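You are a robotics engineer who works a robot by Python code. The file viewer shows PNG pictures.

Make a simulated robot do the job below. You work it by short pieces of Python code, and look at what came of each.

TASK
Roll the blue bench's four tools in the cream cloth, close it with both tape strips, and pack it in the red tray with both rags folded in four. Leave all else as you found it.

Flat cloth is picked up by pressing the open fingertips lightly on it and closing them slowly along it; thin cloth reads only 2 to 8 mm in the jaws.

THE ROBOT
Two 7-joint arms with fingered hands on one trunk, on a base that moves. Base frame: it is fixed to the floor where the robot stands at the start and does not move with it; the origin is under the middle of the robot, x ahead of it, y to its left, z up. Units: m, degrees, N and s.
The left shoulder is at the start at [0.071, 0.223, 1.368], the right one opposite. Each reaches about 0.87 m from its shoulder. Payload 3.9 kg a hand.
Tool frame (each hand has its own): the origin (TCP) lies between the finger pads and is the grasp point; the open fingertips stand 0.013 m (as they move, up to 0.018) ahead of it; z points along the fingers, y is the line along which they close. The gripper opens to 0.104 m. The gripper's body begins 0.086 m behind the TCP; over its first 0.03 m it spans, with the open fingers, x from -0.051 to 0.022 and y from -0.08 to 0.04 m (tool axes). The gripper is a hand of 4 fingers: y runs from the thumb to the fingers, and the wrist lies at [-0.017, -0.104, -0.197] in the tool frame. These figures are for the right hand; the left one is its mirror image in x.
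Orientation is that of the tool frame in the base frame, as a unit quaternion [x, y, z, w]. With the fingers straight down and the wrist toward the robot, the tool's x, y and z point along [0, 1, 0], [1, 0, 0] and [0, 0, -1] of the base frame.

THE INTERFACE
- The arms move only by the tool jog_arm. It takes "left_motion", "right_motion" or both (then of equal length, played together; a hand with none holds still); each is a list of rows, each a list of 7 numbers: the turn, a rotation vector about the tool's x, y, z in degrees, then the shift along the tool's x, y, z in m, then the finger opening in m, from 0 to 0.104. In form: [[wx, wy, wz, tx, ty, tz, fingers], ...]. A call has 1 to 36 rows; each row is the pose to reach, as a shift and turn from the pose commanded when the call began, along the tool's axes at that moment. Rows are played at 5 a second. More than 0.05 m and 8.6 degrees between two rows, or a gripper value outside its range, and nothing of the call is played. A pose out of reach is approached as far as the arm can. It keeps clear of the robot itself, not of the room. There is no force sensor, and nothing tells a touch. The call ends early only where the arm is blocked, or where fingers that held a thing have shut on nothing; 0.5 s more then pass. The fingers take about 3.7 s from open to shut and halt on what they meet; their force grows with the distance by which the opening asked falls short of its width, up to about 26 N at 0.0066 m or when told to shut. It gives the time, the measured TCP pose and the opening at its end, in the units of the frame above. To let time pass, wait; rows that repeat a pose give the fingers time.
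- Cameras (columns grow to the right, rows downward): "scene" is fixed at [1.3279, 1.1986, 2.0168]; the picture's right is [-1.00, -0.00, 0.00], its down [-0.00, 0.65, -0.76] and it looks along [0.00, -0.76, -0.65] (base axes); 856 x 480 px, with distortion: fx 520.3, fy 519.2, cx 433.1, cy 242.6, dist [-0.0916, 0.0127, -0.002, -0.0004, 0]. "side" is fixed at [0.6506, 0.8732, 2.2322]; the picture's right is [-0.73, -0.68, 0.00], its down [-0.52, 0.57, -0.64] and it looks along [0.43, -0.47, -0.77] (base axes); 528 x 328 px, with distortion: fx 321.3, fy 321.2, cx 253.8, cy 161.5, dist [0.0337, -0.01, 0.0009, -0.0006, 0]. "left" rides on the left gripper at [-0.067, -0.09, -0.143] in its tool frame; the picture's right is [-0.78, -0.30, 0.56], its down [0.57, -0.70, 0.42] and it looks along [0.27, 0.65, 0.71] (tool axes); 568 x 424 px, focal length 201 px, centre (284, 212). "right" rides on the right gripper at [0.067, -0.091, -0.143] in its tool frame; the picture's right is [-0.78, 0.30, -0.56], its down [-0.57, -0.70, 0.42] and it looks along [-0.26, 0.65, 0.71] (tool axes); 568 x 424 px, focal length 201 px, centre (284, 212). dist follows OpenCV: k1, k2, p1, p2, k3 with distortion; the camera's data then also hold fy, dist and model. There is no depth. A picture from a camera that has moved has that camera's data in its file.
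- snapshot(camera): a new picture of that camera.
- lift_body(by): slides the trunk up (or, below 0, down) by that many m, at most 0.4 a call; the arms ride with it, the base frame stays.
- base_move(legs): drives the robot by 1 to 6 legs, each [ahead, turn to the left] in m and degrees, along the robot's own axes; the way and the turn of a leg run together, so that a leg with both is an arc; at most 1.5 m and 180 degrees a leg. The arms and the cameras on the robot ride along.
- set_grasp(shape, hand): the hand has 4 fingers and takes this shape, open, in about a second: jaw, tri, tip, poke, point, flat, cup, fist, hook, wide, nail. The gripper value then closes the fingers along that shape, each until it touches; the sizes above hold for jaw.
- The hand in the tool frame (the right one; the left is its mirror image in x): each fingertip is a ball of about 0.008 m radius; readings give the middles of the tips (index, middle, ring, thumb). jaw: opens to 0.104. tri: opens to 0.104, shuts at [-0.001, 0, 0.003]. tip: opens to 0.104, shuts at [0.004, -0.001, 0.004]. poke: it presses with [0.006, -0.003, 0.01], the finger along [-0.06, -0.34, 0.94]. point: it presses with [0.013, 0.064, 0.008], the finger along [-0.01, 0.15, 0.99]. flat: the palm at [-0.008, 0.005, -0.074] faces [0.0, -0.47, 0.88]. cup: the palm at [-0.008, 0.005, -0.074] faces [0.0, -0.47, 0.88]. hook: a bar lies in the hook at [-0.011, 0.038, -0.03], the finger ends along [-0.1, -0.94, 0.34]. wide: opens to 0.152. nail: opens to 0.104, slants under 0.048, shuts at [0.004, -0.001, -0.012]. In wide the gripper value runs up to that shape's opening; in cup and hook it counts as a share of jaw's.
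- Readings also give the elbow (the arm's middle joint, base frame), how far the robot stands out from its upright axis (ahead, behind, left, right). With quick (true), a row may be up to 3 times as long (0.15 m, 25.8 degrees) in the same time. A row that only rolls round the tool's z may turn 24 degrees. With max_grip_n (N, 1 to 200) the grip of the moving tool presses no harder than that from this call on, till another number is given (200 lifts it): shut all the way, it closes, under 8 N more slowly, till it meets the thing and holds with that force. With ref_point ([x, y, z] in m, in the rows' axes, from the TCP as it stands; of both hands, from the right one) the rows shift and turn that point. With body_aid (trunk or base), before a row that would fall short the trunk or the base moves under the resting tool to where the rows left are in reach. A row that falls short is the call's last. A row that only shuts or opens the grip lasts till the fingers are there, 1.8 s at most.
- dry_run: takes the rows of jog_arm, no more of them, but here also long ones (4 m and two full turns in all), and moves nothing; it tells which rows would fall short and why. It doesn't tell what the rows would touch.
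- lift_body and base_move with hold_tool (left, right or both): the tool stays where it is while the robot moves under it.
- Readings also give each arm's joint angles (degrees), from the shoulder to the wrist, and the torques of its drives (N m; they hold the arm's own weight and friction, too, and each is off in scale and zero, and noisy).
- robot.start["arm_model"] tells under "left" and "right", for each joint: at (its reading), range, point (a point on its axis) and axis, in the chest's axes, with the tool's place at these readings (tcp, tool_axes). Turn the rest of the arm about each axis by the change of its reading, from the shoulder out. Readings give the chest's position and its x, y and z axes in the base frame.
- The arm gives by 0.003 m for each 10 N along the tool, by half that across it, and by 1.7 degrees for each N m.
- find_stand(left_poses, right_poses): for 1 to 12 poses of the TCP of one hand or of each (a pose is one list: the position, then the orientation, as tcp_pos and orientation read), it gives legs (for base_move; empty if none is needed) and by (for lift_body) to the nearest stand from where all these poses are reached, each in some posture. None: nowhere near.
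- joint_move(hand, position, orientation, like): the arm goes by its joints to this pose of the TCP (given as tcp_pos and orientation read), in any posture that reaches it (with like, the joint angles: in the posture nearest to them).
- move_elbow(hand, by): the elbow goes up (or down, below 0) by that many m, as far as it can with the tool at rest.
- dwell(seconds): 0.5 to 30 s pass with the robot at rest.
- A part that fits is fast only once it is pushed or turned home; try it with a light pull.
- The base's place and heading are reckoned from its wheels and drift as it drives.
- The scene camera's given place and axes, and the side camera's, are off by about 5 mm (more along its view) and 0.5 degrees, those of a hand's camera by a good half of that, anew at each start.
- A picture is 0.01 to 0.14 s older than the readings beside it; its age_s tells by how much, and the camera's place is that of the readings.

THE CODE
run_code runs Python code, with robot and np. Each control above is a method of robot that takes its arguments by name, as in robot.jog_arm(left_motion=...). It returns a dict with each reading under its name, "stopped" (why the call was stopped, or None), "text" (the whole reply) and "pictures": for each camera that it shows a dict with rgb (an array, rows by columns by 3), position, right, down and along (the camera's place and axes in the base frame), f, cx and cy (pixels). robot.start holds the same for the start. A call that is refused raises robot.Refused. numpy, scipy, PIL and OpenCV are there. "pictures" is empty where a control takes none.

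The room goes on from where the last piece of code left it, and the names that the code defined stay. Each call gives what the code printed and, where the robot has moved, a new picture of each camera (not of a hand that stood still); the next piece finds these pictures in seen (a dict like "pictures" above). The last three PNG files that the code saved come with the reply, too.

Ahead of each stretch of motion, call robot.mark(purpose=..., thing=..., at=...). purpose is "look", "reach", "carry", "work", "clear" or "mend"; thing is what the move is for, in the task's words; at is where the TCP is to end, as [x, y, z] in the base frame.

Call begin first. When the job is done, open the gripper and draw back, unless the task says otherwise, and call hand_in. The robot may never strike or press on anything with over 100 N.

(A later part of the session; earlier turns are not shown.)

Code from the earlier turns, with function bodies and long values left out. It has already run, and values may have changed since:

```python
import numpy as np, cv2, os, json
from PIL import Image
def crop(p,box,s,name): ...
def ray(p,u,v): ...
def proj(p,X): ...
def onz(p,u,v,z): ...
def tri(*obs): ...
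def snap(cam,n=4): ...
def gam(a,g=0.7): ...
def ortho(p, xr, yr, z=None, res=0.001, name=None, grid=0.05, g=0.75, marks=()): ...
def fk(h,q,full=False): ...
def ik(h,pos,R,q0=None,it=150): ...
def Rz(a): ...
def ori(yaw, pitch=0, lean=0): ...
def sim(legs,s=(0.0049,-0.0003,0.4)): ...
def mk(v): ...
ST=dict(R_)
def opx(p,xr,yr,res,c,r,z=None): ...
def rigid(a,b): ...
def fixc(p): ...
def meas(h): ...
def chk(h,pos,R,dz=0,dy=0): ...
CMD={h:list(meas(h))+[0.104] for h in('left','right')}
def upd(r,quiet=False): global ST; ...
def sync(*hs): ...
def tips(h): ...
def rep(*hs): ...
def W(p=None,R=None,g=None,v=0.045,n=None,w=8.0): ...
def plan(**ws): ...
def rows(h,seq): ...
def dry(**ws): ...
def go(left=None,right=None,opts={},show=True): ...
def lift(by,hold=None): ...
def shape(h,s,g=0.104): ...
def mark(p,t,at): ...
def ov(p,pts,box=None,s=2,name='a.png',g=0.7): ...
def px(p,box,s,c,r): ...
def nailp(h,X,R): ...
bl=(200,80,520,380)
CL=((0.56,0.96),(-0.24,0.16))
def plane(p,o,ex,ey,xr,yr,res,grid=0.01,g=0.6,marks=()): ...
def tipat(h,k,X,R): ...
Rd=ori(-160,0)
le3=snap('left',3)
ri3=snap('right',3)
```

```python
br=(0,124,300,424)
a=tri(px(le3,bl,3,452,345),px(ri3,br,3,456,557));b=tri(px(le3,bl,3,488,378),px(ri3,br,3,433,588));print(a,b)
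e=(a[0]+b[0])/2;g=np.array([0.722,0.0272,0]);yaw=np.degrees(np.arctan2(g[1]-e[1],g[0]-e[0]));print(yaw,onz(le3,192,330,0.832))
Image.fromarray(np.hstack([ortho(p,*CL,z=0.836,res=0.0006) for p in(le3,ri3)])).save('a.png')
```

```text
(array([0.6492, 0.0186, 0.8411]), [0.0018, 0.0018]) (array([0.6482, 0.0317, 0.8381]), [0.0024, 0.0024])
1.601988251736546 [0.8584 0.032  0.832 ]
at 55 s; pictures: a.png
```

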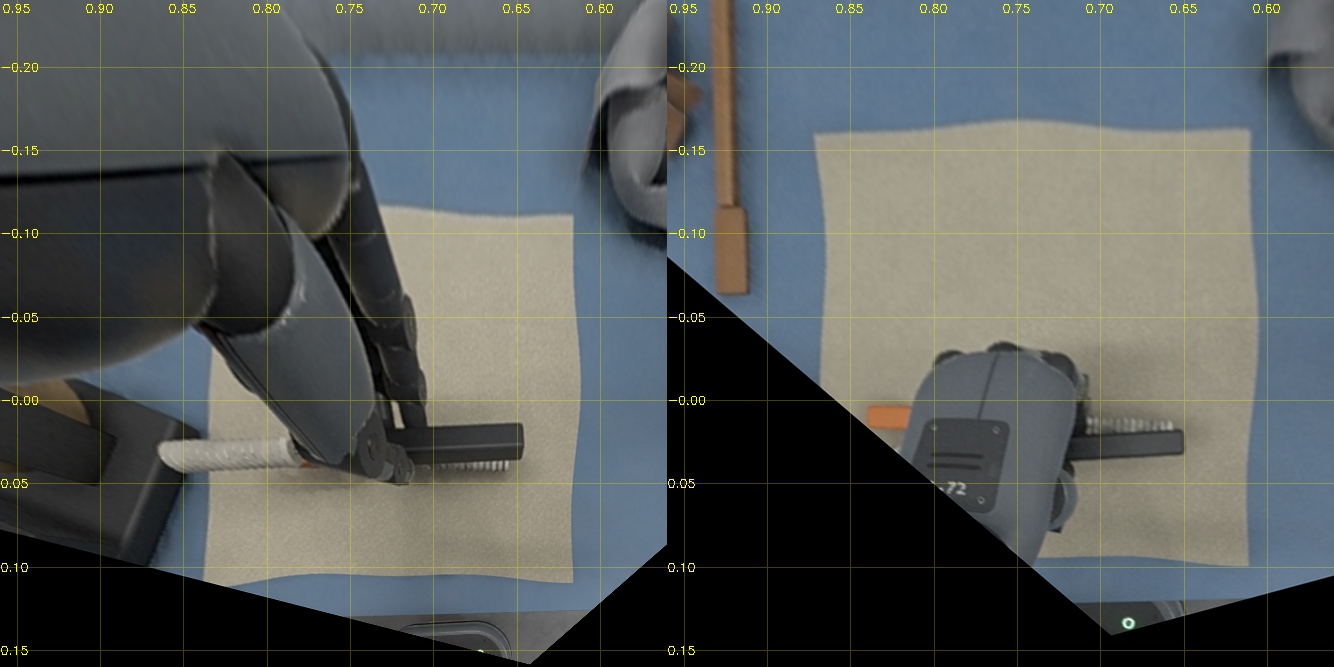

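```python
Rp=ori(-96,15)
t=np.array([0.720,0.027,0.7995])-Rp@np.array([0,-0.001,0.004])
go(left=[W(t+[0,0,0.012],Rp,v=0.015),W(t,v=0.006)])
mark('clear','dark brush',t+[0,0,0.05])
go(left=[W(g=0.022),W(t+[0,0,0.04],v=0.02)],show=False)
# on to the spatula
Rs=ori(-180+1.7,0,6)
ts=np.array([0.963,-0.165,0.79])
mark('reach','wooden spatula',ts+[0,0,0.05])
ws=[W([0.80,-0.06,0.885],ori(-115,5)),W([0.92,-0.15,0.90],ori(-165,0,5),0.032),W(ts-Rs[:,2]*0.055,Rs,0.032,v=0.03)]
dry(left=ws);go(left=ws)
le3=snap('left',3);ri3=snap('right',3)
ortho(ri3,*CL,z=0.792,res=0.0005,name='a.png')
ov(le3,list(tips('left')),(200,80,520,380),3,'b.png')
ortho(le3,(0.86,1.06),(-0.32,0.1),z=0.79,res=0.0004,grid=0.02,marks=tips('left'),name='c.png');
```

```text
left joints allow a turn about the tool's z of: [150.0, -30.0]
left p [0.7201 0.0268 0.8038] err mm [ 0.1 -0.3  0.2] deg [0.2 0.1 0.1] gap 0.0094 
   q [16.9, 9.9, -80.7, 90.7, -34.4, -73.7, 86.0] tq [6.05, -6.3, 3.42, 7.31, -1.29, 0.18, 0.03] elb [1.0812, 0.278, 0.9871] 
   tips [[0.7105, 0.0128, 0.8031], [0.7291, 0.0141, 0.803], [0.7522, 0.0437, 0.8643], [0.7216, 0.0407, 0.7964]]
chest [0.834, 0.4284, 1.2633] t 56.4
left joints allow a turn about the tool's z of: [110.0, -30.0]
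dry 13 rows: every row is in reach
left fingertips at the last pose, as now bent (base frame): [[0.943, -0.153, 0.839], [0.944, -0.171, 0.842], [0.971, -0.183, 0.901], [0.983, -0.159, 0.841]]
left joints allow a turn about the tool's z of: [130.0, -230.0]
left p [ 0.9625 -0.1591  0.8445] err mm [-0.3  0.2 -0.2] deg [ 0.   0.3 -0. ] gap 0.0284 
   q [50.0, 44.6, -62.0, 81.8, 96.3, -51.8, -61.9] tq [15.73, 4.76, 8.42, 2.9, -0.19, 0.42, 0.02] elb [1.2219, 0.1471, 1.1491] 
   tips [[0.9391, -0.1514, 0.8399], [0.9386, -0.1707, 0.8417], [0.9709, -0.1829, 0.9017], [0.9876, -0.1597, 0.8416]]
chest [0.8339, 0.4283, 1.2638] t 61.5
at 62 s; pictures: scene, left, side, a.png, b.png, c.png
```

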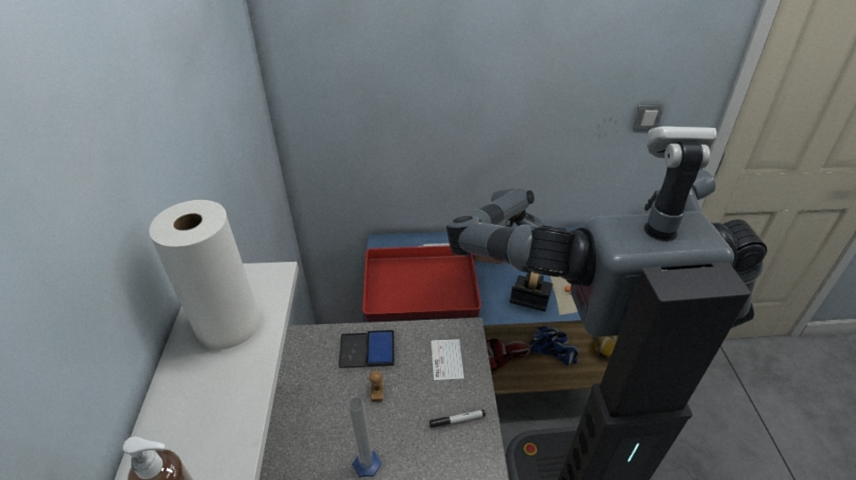

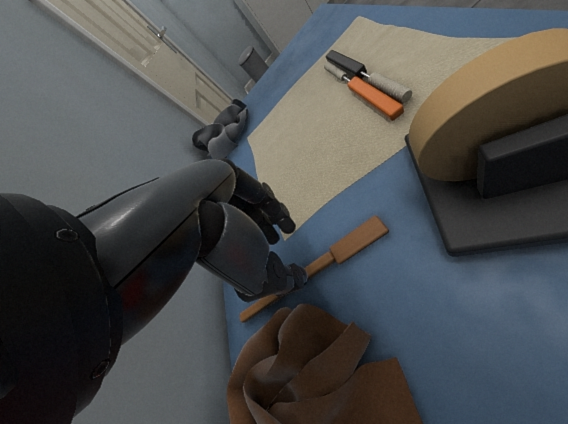

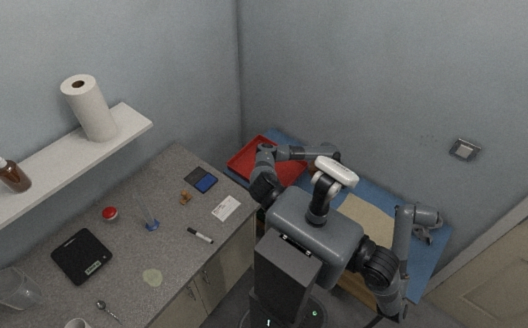

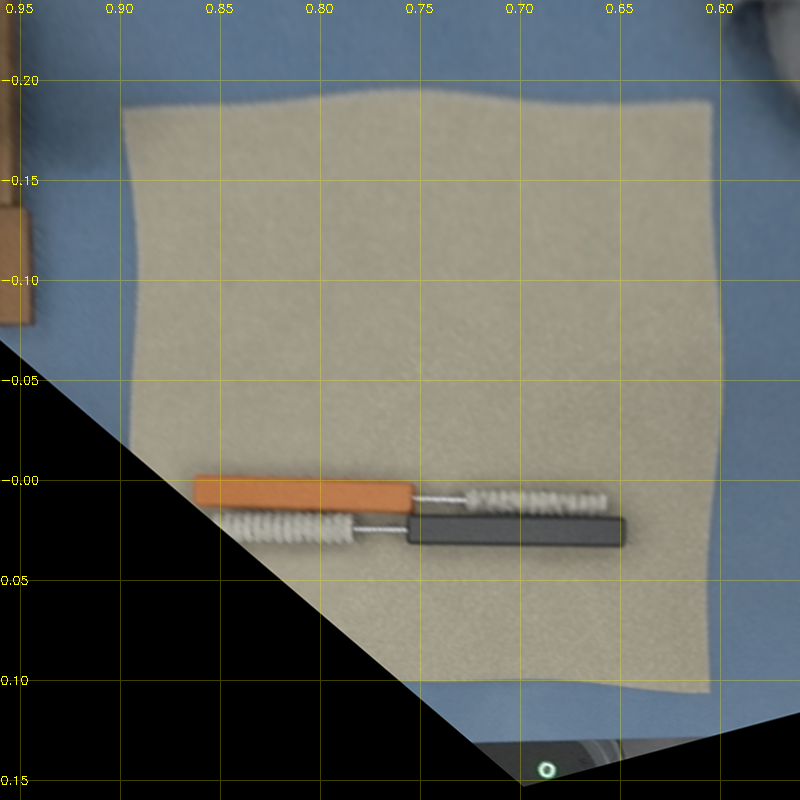

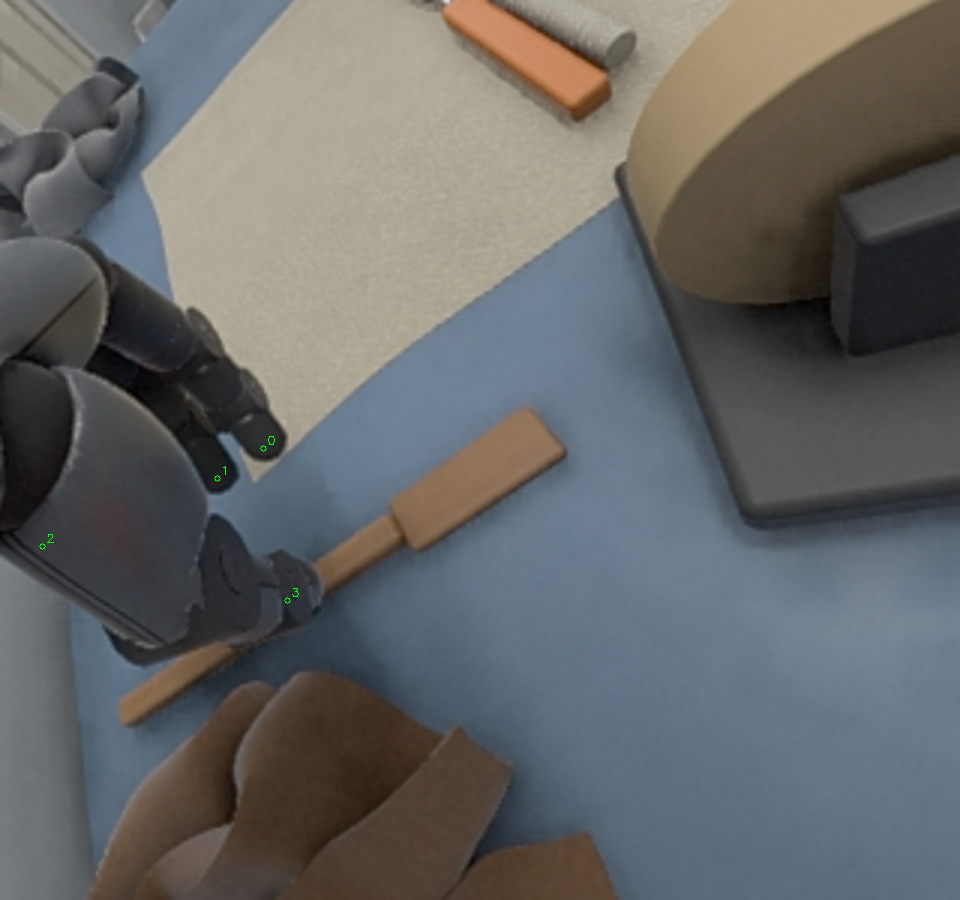

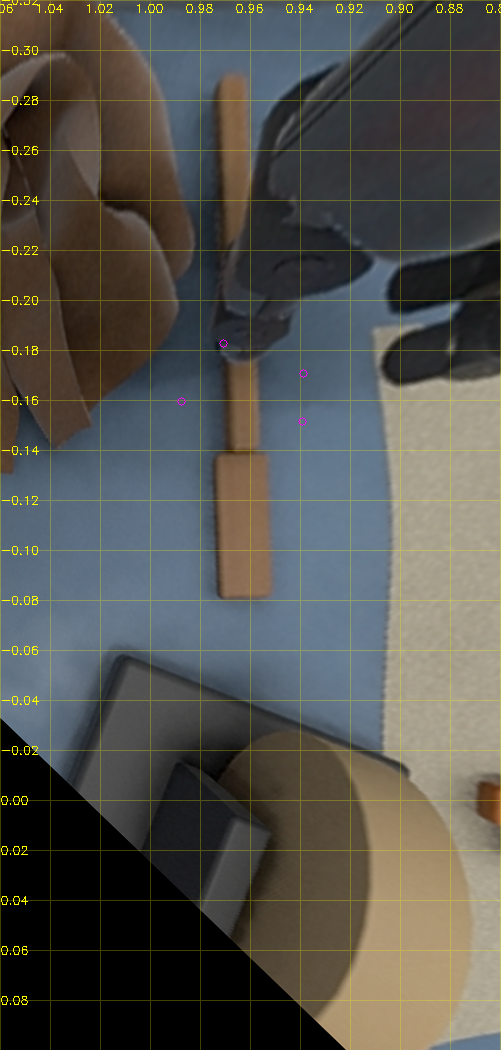

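```python
Rs=ori(-180+1.7,0,2)
t=np.array([0.963,-0.166,0.7885])-Rs@np.array([0,0,0.004])
go(left=[W(t+[0,0,0.015],Rs,0.024,v=0.02),W(t,v=0.006)])
go(left=[W(g=0.0),W(n=2)],opts=dict(max_grip_n=7))
if ST['left_finger_gap']>0.004:
    t2=np.array([0.742,0.018,0.805])
    mark('carry','wooden spatula',t2)
    ws=[W(t+[0,0,0.025],v=0.009),W(t+[-0.03,0,0.07],ori(-172,0,2),v=0.03),W([0.83,-0.12,0.875],ori(-135)),W(t2+[0.01,-0.02,0.045],ori(-98)),W(t2+[0,0,0.03],ori(-93),v=0.03)]
    dry(left=ws);go(left=ws)
le3=snap('left',3);ri3=snap('right',3)
ov(le3,list(tips('left')),(160,80,520,424),3,'a.png');
Image.fromarray(np.hstack([ortho(p,*CL,z=0.832,res=0.0006) for p in(le3,ri3)])).save('b.png')
```

```text
left joints allow a turn about the tool's z of: [30.0, -200.0]
left p [ 0.9628 -0.1661  0.7922] err mm [-0.2 -0.2 -0.3] deg [-0.1  0.4 -0. ] gap 0.023 
   q [50.0, 34.8, -61.3, 64.8, 99.4, -55.1, -70.8] tq [16.13, 4.46, 7.15, 3.28, -0.14, 0.29, 0.05] elb [1.1798, 0.1331, 1.1261] 
   tips [[0.9437, -0.158, 0.7882], [0.9427, -0.1778, 0.7886], [0.9714, -0.1937, 0.8476], [0.9833, -0.1661, 0.7891]]
chest [0.834, 0.4282, 1.2638] t 63.0
left joints allow a turn about the tool's z of: [30.0, -200.0]
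left p [ 0.9628 -0.1658  0.7927] err mm [-0.2  0.1  0.2] deg [-0.1  0.2 -0. ] gap 0.0054 
   q [50.0, 34.8, -61.3, 64.9, 99.4, -55.1, -70.7] tq [15.78, 3.92, 6.78, 3.11, -0.14, 0.17, -0.01] elb [1.181, 0.133, 1.1261] 
   tips [[0.952, -0.158, 0.7876], [0.9524, -0.1771, 0.7892], [0.9708, -0.1932, 0.8552], [0.9753, -0.1656, 0.7898]]
chest [0.834, 0.4282, 1.2638] t 64.7
dry 16 rows: every row is in reach
left fingertips at the last pose, as now bent (base frame): [[0.733, 0.007, 0.831], [0.752, 0.006, 0.832], [0.772, 0.023, 0.897], [0.742, 0.03, 0.833]]
STOPPED stopped in row 6 (left hand): the held thing left the tool; the commanded pose is now the measured one
left joints allow a turn about the tool's z of: [60.0, -200.0]|stopped in row 6 (left hand): the held thing left the tool; the commanded pose is now the measured one
left p [ 0.9235 -0.1614  0.8633] err mm [ 181.5 -179.4   28.3] deg [ -1.2  -1.6 -75.1] gap 0.0 
   q [53.1, 43.1, -64.9, 84.9, 90.3, -48.6, -41.7] tq [15.34, 3.6, 8.62, 2.62, -0.42, 0.6, 0.04] elb [1.2121, 0.135, 1.1552] 
   tips [[0.9174, -0.1558, 0.859], [0.9216, -0.1733, 0.8608], [0.9359, -0.1883, 0.9208], [0.9281, -0.1611, 0.8609]]
chest [0.8338, 0.4286, 1.263] t 66.2
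resynced
at 66 s; pictures: scene, left, side, a.png, b.png
```

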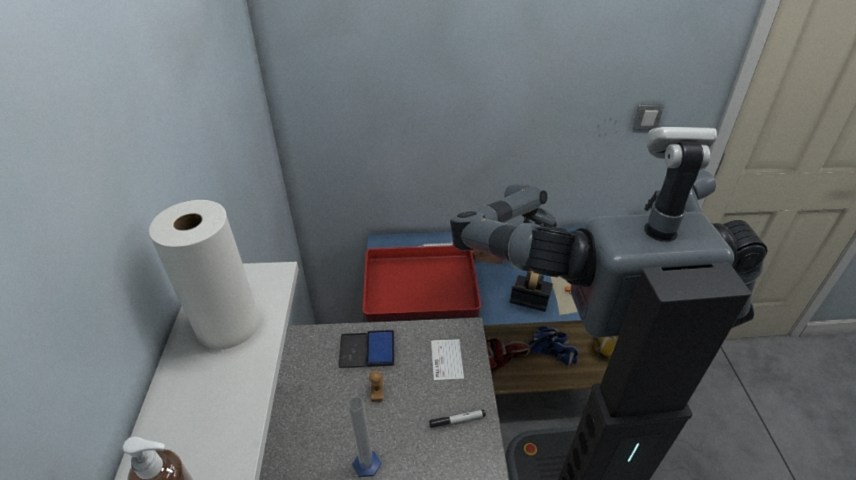

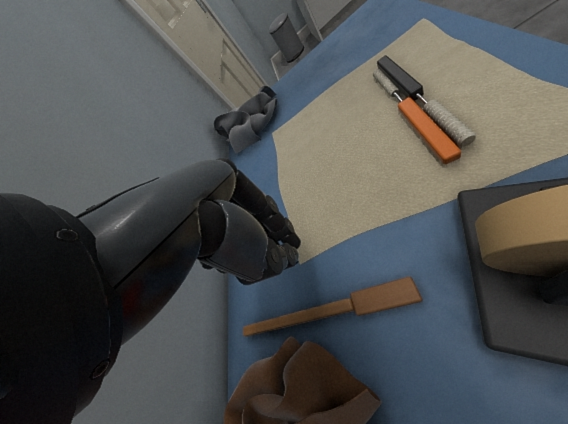

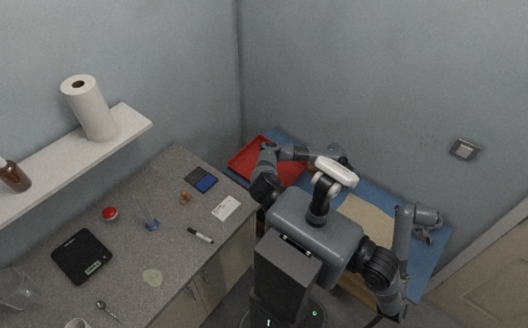

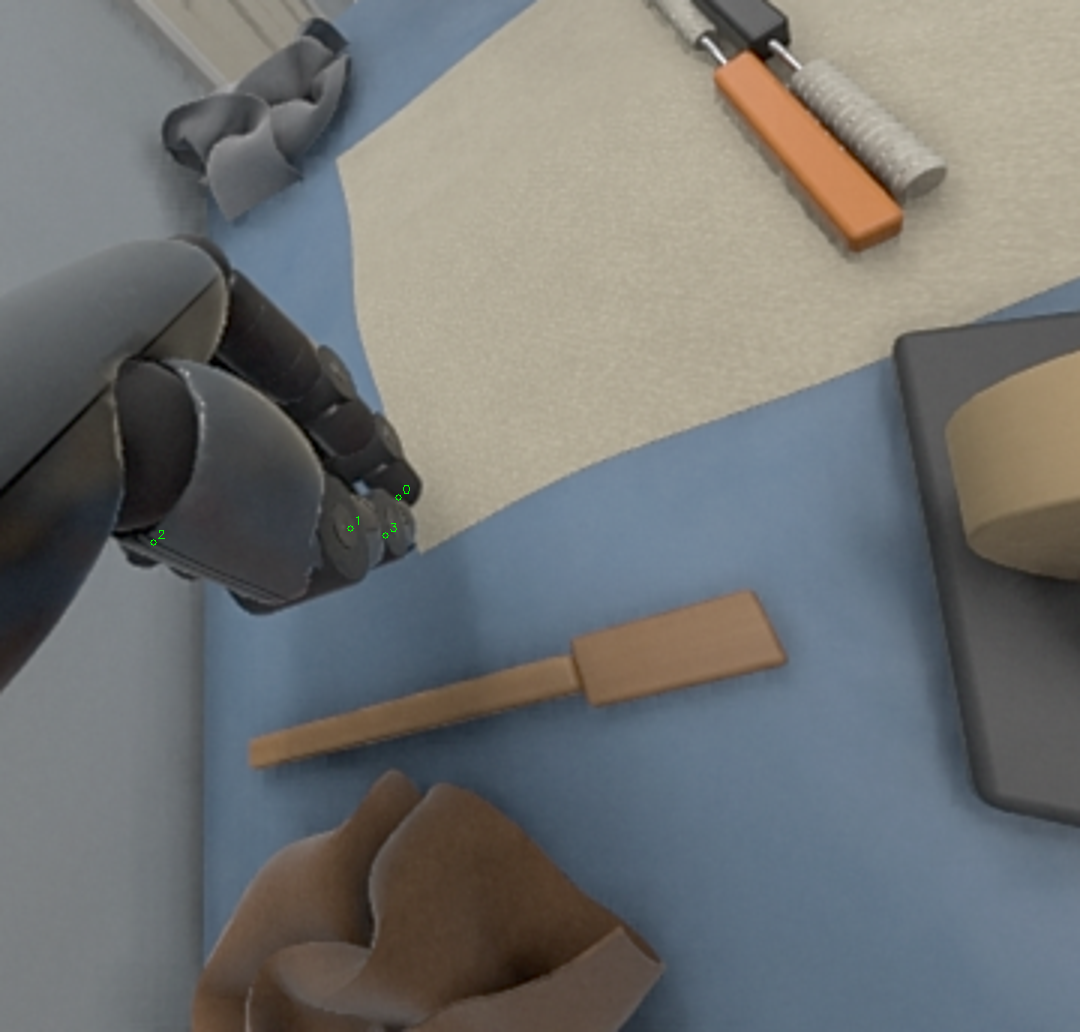

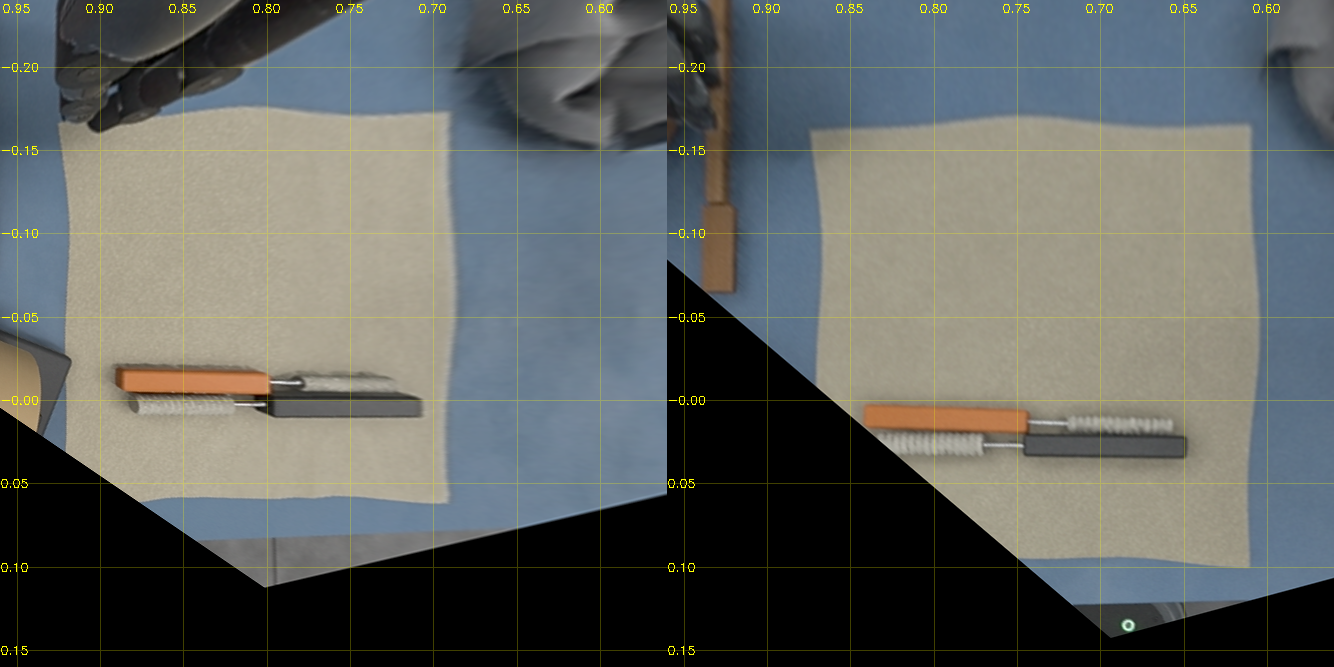

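```python
ortho(le3,(0.86,1.06),(-0.32,0.1),z=0.788,res=0.0004,grid=0.02,name='c.png')
Rs=ori(-180+1.7,0,2)
t=nailp('left',[0.963,-0.167,0.787],Rs)
mark('mend','wooden spatula',t)
shape('left','nail')
go(left=[W(t+[0,0,0.045],Rs,0.023,n=8),W(t+[0,0,0.012],v=0.018),W(t,v=0.005)])
le3=snap('left',3);ov(le3,list(tips('left')),(200,140,460,380),4,'a.png');
```

```text
left joints allow a turn about the tool's z of: [20.0, -30.0]
left p [ 0.9624 -0.1714  0.7736] err mm [ 0.3  0.1 -0.5] deg [0.1 0.2 0.1] gap 0.0241 
   q [50.2, 30.8, -60.5, 58.0, 99.7, -55.5, -74.7] tq [16.27, 3.87, 6.51, 3.42, -0.08, 0.23, 0.07] elb [1.1621, 0.1292, 1.118] 
   tips [[0.9439, -0.1624, 0.7853], [0.9673, -0.1814, 0.82], [0.9707, -0.1994, 0.828], [0.9835, -0.1689, 0.7862]]
chest [0.834, 0.4281, 1.263] t 70.2
at 70 s; pictures: scene, left, side, c.png, a.png
```

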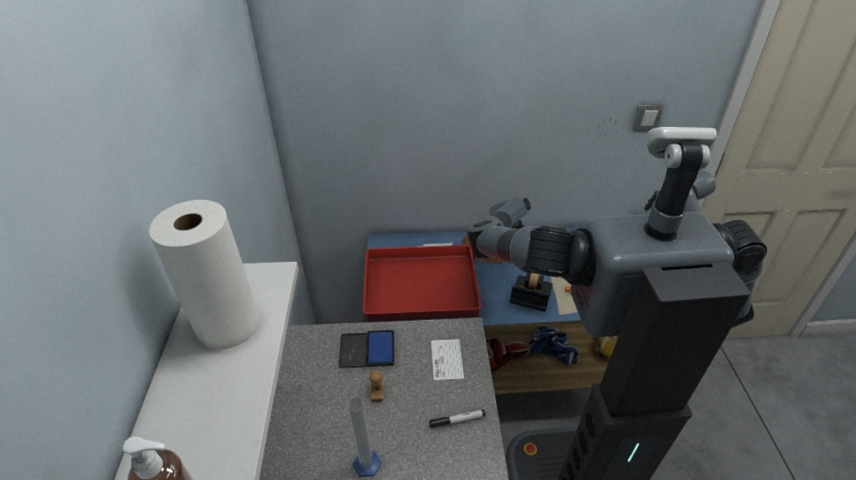

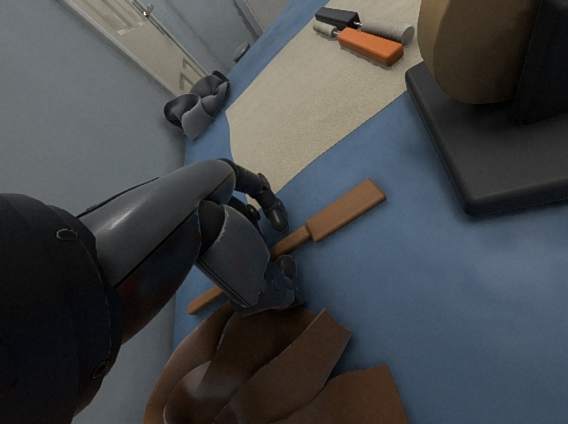

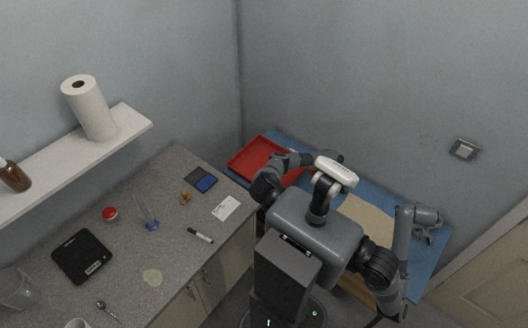

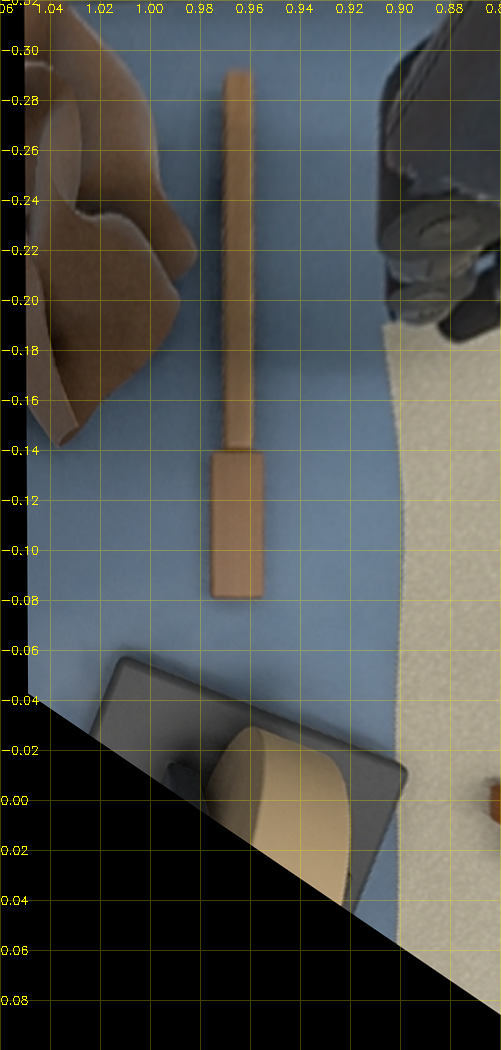

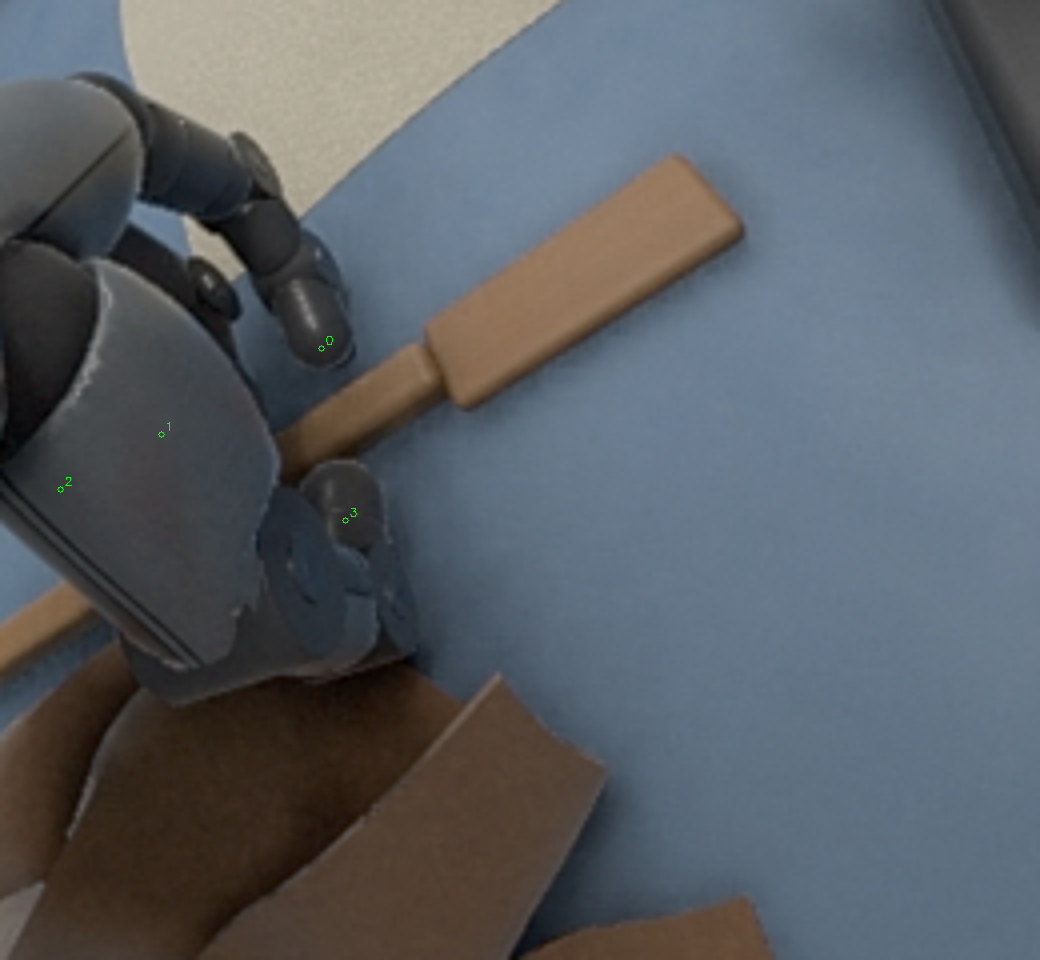

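```python
t=CMD['left'][0]+[0.001,0,-0.0025]
go(left=[W(t,n=2)])
go(left=[W(g=0.0)],opts=dict(max_grip_n=5))
mark('carry','wooden spatula',[0.742,0.018,0.79])
go(left=[W(t+[0,0,0.032],v=0.008)])
le3=snap('left',3);ov(le3,list(tips('left')),(200,140,460,380),4,'a.png');
```

```text
left joints allow a turn about the tool's z of: [20.0, -30.0]
left p [ 0.9628 -0.1714  0.773 ] err mm [-0.3  0.1  1.4] deg [-0.   0.3  0.1] gap 0.0245 
   q [50.2, 30.6, -60.4, 57.4, 99.8, -55.6, -75.1] tq [14.89, 3.97, 5.92, 2.33, -0.31, 0.16, -0.1] elb [1.1609, 0.128, 1.1181] 
   tips [[0.9437, -0.1622, 0.7847], [0.9677, -0.1813, 0.8194], [0.9711, -0.1994, 0.8274], [0.9825, -0.1694, 0.7862]]
chest [0.8339, 0.4287, 1.2631] t 70.8
left joints allow a turn about the tool's z of: [20.0, -30.0]
left p [ 0.963  -0.1715  0.7727] err mm [-0.1 -0.   1.1] deg [-0.   0.3  0.1] gap 0.0094 
   q [50.2, 30.5, -60.3, 57.3, 99.8, -55.6, -75.2] tq [15.11, 3.71, 5.63, 2.56, -0.25, 0.18, -0.03] elb [1.1609, 0.1281, 1.1171] 
   tips [[0.9536, -0.164, 0.7849], [0.9668, -0.1808, 0.8228], [0.9711, -0.1989, 0.8311], [0.9766, -0.1708, 0.7865]]
chest [0.8339, 0.4287, 1.263] t 72.3
left joints allow a turn about the tool's z of: [30.0, -200.0]
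left p [ 0.9635 -0.1714  0.8033] err mm [ 0.4  0.1 -0.3] deg [-0.   0.3  0.1] gap 0.0079 
   q [51.4, 35.5, -61.6, 65.2, 100.4, -55.7, -70.1] tq [16.68, 4.48, 7.67, 3.44, -0.13, 0.21, 0.06] elb [1.182, 0.1291, 1.132] 
   tips [[0.9541, -0.1639, 0.8155], [0.9659, -0.1799, 0.8602], [0.9701, -0.1998, 0.8675], [0.9771, -0.1707, 0.8171]]
chest [0.834, 0.4282, 1.2628] t 73.6
at 74 s; pictures: scene, left, side, a.png
```

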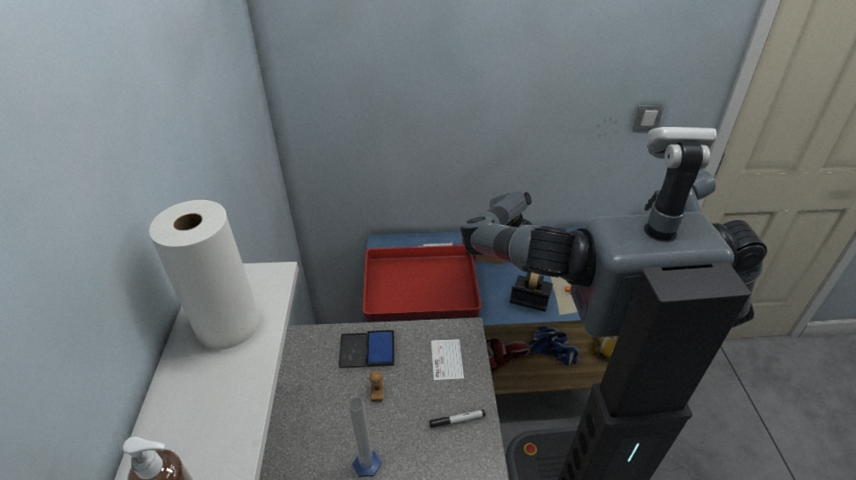

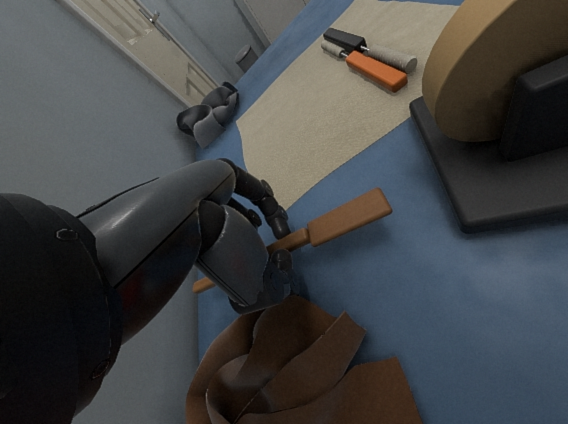

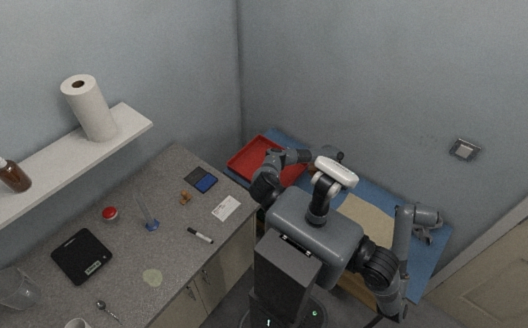

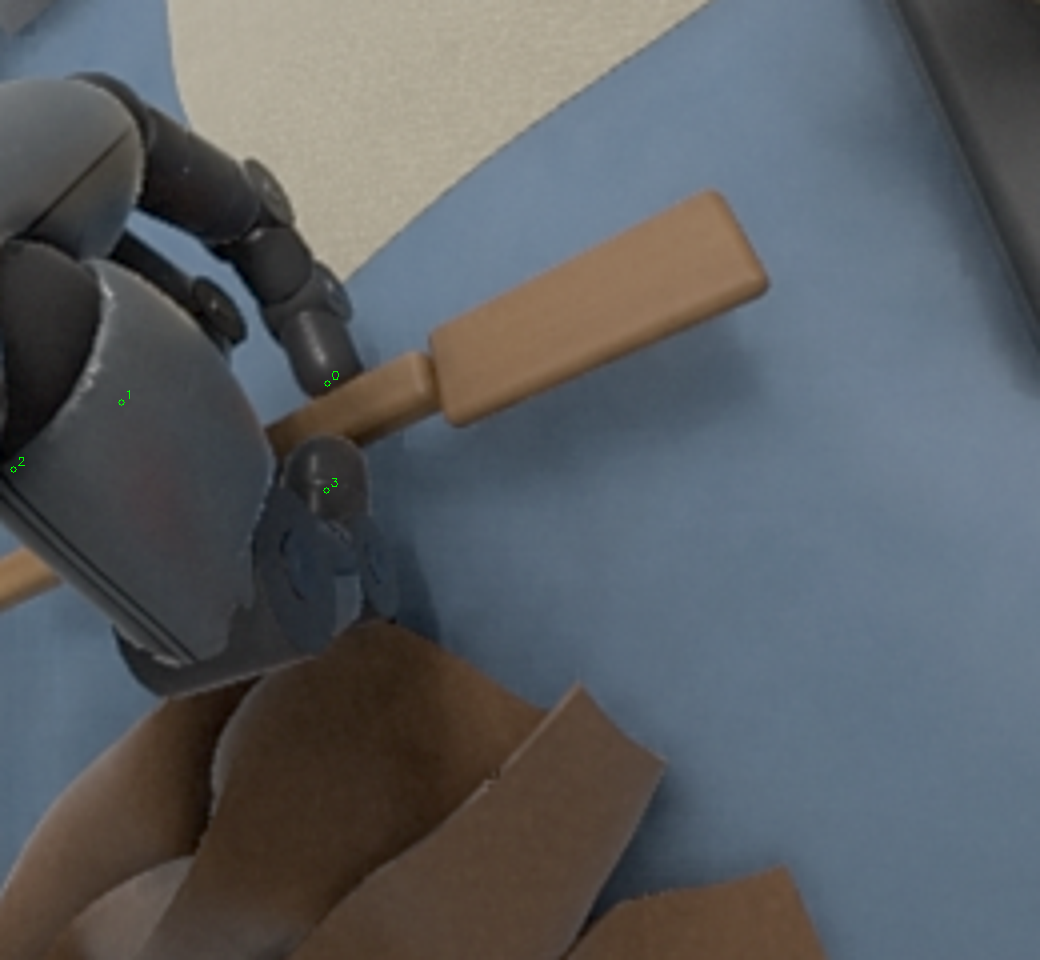

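```python
Rp=ori(-98,0,2)
t2=nailp('left',[0.736,0.016,0.800],Rp)
ws=[W(t+[-0.035,0.005,0.065],ori(-170,0,2),v=0.025),W([0.83,-0.12,0.855],ori(-135,0,2),v=0.035),W(t2+[0.01,-0.02,0.045],ori(-103,0,2),v=0.035),W(t2+[0,0,0.025],Rp,v=0.02)]
dry(left=ws);go(left=ws)
le3=snap('left',3);ri3=snap('right',3)
ov(le3,list(tips('left')),(160,80,520,424),3,'a.png');
Image.fromarray(np.hstack([ortho(p,*CL,z=0.826,res=0.0006) for p in(le3,ri3)])).save('b.png')
```

```text
dry 14 rows: every row is in reach
left fingertips at the last pose, as now bent (base frame): [[0.731, 0.007, 0.824], [0.75, 0.015, 0.869], [0.769, 0.015, 0.876], [0.742, 0.028, 0.826]]
left joints allow a turn about the tool's z of: [210.0, -30.0]
left p [0.7405 0.0141 0.812 ] err mm [ 0.2 -0.3 -0.1] deg [ 0.   0.2 -0. ] gap 0.0076 
   q [25.7, 12.7, -77.4, 97.0, -9.3, -80.2, 75.9] tq [7.87, -5.11, 4.68, 6.52, -1.35, 0.29, 0.0] elb [1.0921, 0.2321, 1.0068] 
   tips [[0.7315, 0.0061, 0.8242], [0.7495, 0.0147, 0.8689], [0.7697, 0.0154, 0.8762], [0.742, 0.028, 0.8254]]
chest [0.8336, 0.4284, 1.2636] t 76.9
at 77 s; pictures: scene, left, side, a.png, b.png
```

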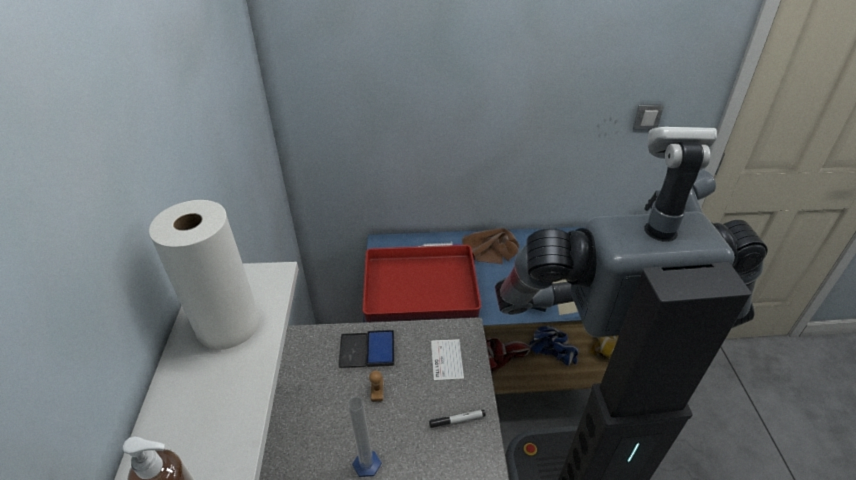

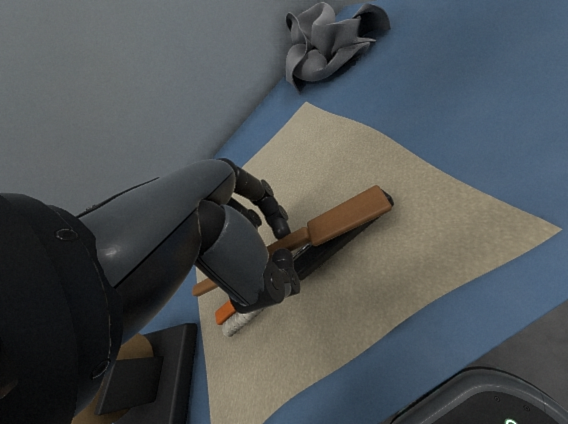

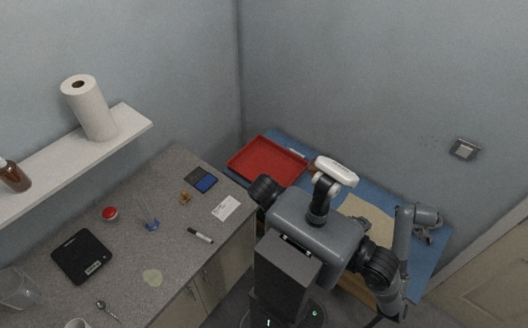

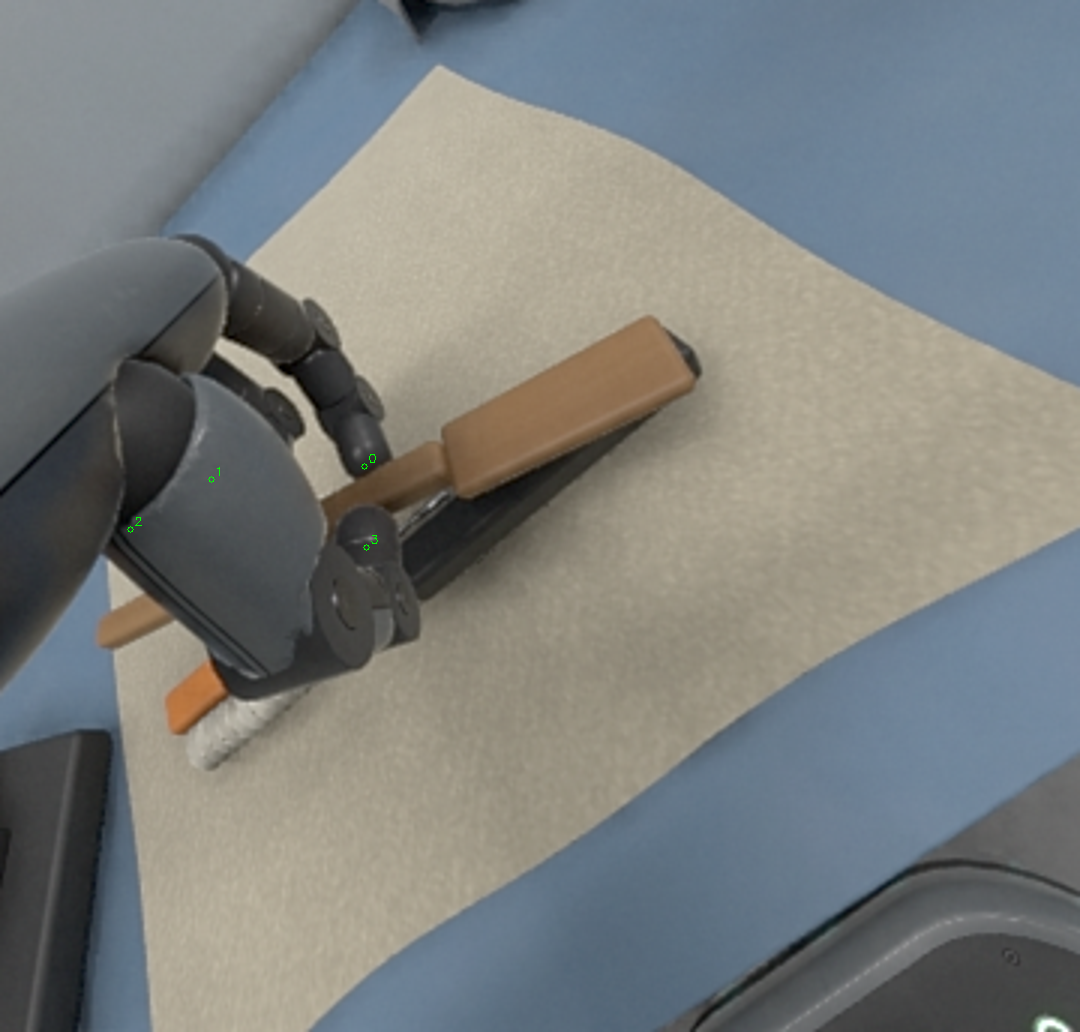

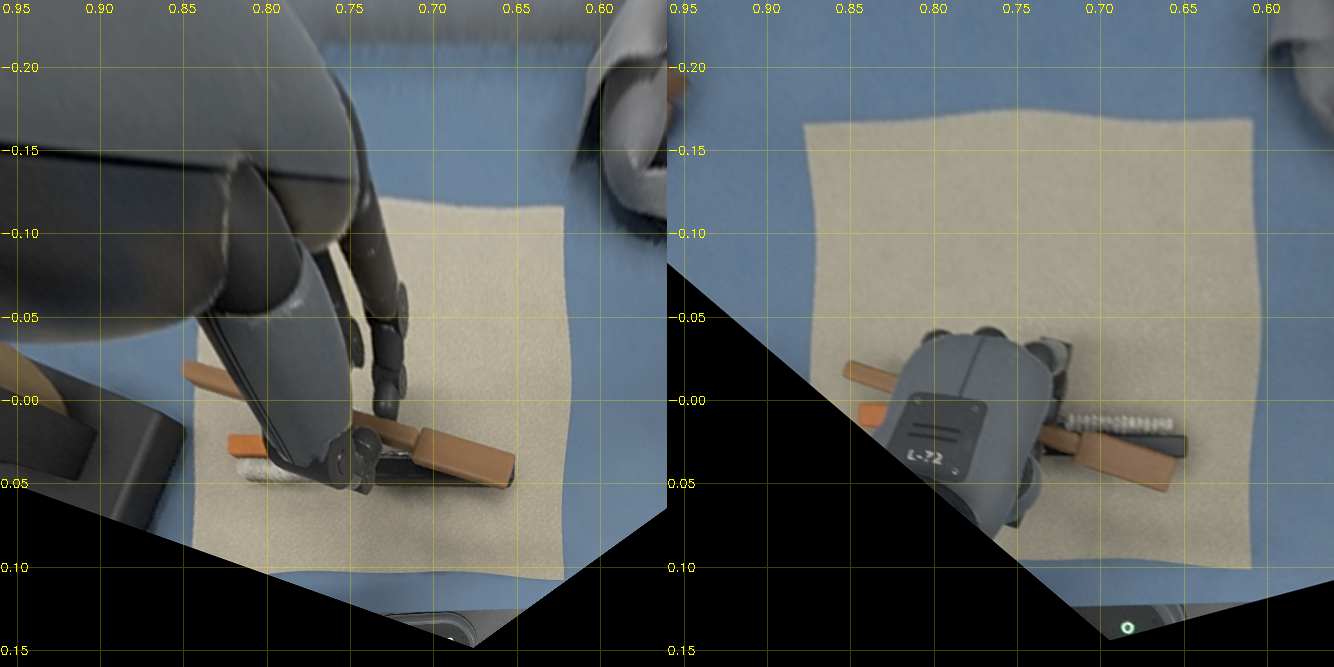

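```python
Rp=ori(-82,0,2)
t2=nailp('left',[0.737,0.0145,0.8005],Rp)
go(left=[W(t2+[0,0,0.012],Rp,n=3),W(t2,v=0.005)])
mark('clear','wooden spatula',t2+[0,0,0.05])
go(left=[W(g=0.022),W(t2+[0,0,0.045],v=0.015)],show=False)
ri3=snap('right',3)
Ry=ori(-88,0)
ts=np.array([1.283,-0.237,0.79])
mark('reach','syringe',ts+[0,0,0.07])
ws=[W([0.85,-0.09,0.90],ori(-84,0),0.028),W([1.05,-0.19,0.92],ori(-86,0)),W(ts+[-0.03,0.0,0.11],Ry),W(ts+[0,0,0.075],Ry,v=0.03)]
dry(left=ws);go(left=ws)
le3=snap('left',3);ri3=snap('right',3)
ortho(ri3,*CL,z=0.795,res=0.0005,name='a.png')
ov(le3,list(tips('left')),(160,80,520,424),3,'b.png')
ortho(le3,(1.10,1.45),(-0.36,-0.1),z=0.788,res=0.0004,grid=0.02,marks=tips('left'),name='c.png');
```

```text
left joints allow a turn about the tool's z of: [100.0, -20.0]
left p [0.7416 0.0137 0.7886] err mm [ 0.1 -0.4  1. ] deg [-0.   0.2  0.1] gap 0.0079 
   q [23.2, 5.9, -76.9, 87.7, -13.9, -86.4, 88.6] tq [6.95, -5.93, 3.87, 6.53, -1.09, 0.15, 0.02] elb [1.0589, 0.2459, 0.9979] 
   tips [[0.7352, 0.0035, 0.8008], [0.75, 0.0168, 0.8455], [0.7693, 0.0231, 0.8528], [0.7381, 0.0274, 0.8023]]
chest [0.8338, 0.4282, 1.2633] t 78.3
left joints allow a turn about the tool's z of: [220.0, -20.0]
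dry 16 rows: every row is in reach
left fingertips at the last pose, as now bent (base frame): [[1.275, -0.255, 0.876], [1.294, -0.234, 0.91], [1.313, -0.229, 0.918], [1.283, -0.217, 0.877]]
left joints allow a turn about the tool's z of: [40.0, -90.0]
left p [ 1.2834 -0.2375  0.8644] err mm [ 0.4 -0.5 -0.6] deg [-0.2  0.2 -0.1] gap 0.0277 
   q [31.6, 49.0, -31.8, 68.4, 49.9, -45.8, 14.1] tq [14.0, 9.09, 7.17, 4.58, -0.9, 0.58, 0.07] elb [1.2601, 0.2139, 1.1131] 
   tips [[1.2745, -0.2577, 0.8761], [1.2944, -0.2334, 0.9102], [1.3129, -0.229, 0.9189], [1.2825, -0.2147, 0.8773]]
chest [0.8339, 0.4282, 1.263] t 84.4
at 84 s; pictures: scene, left, side, a.png, b.png, c.png
```

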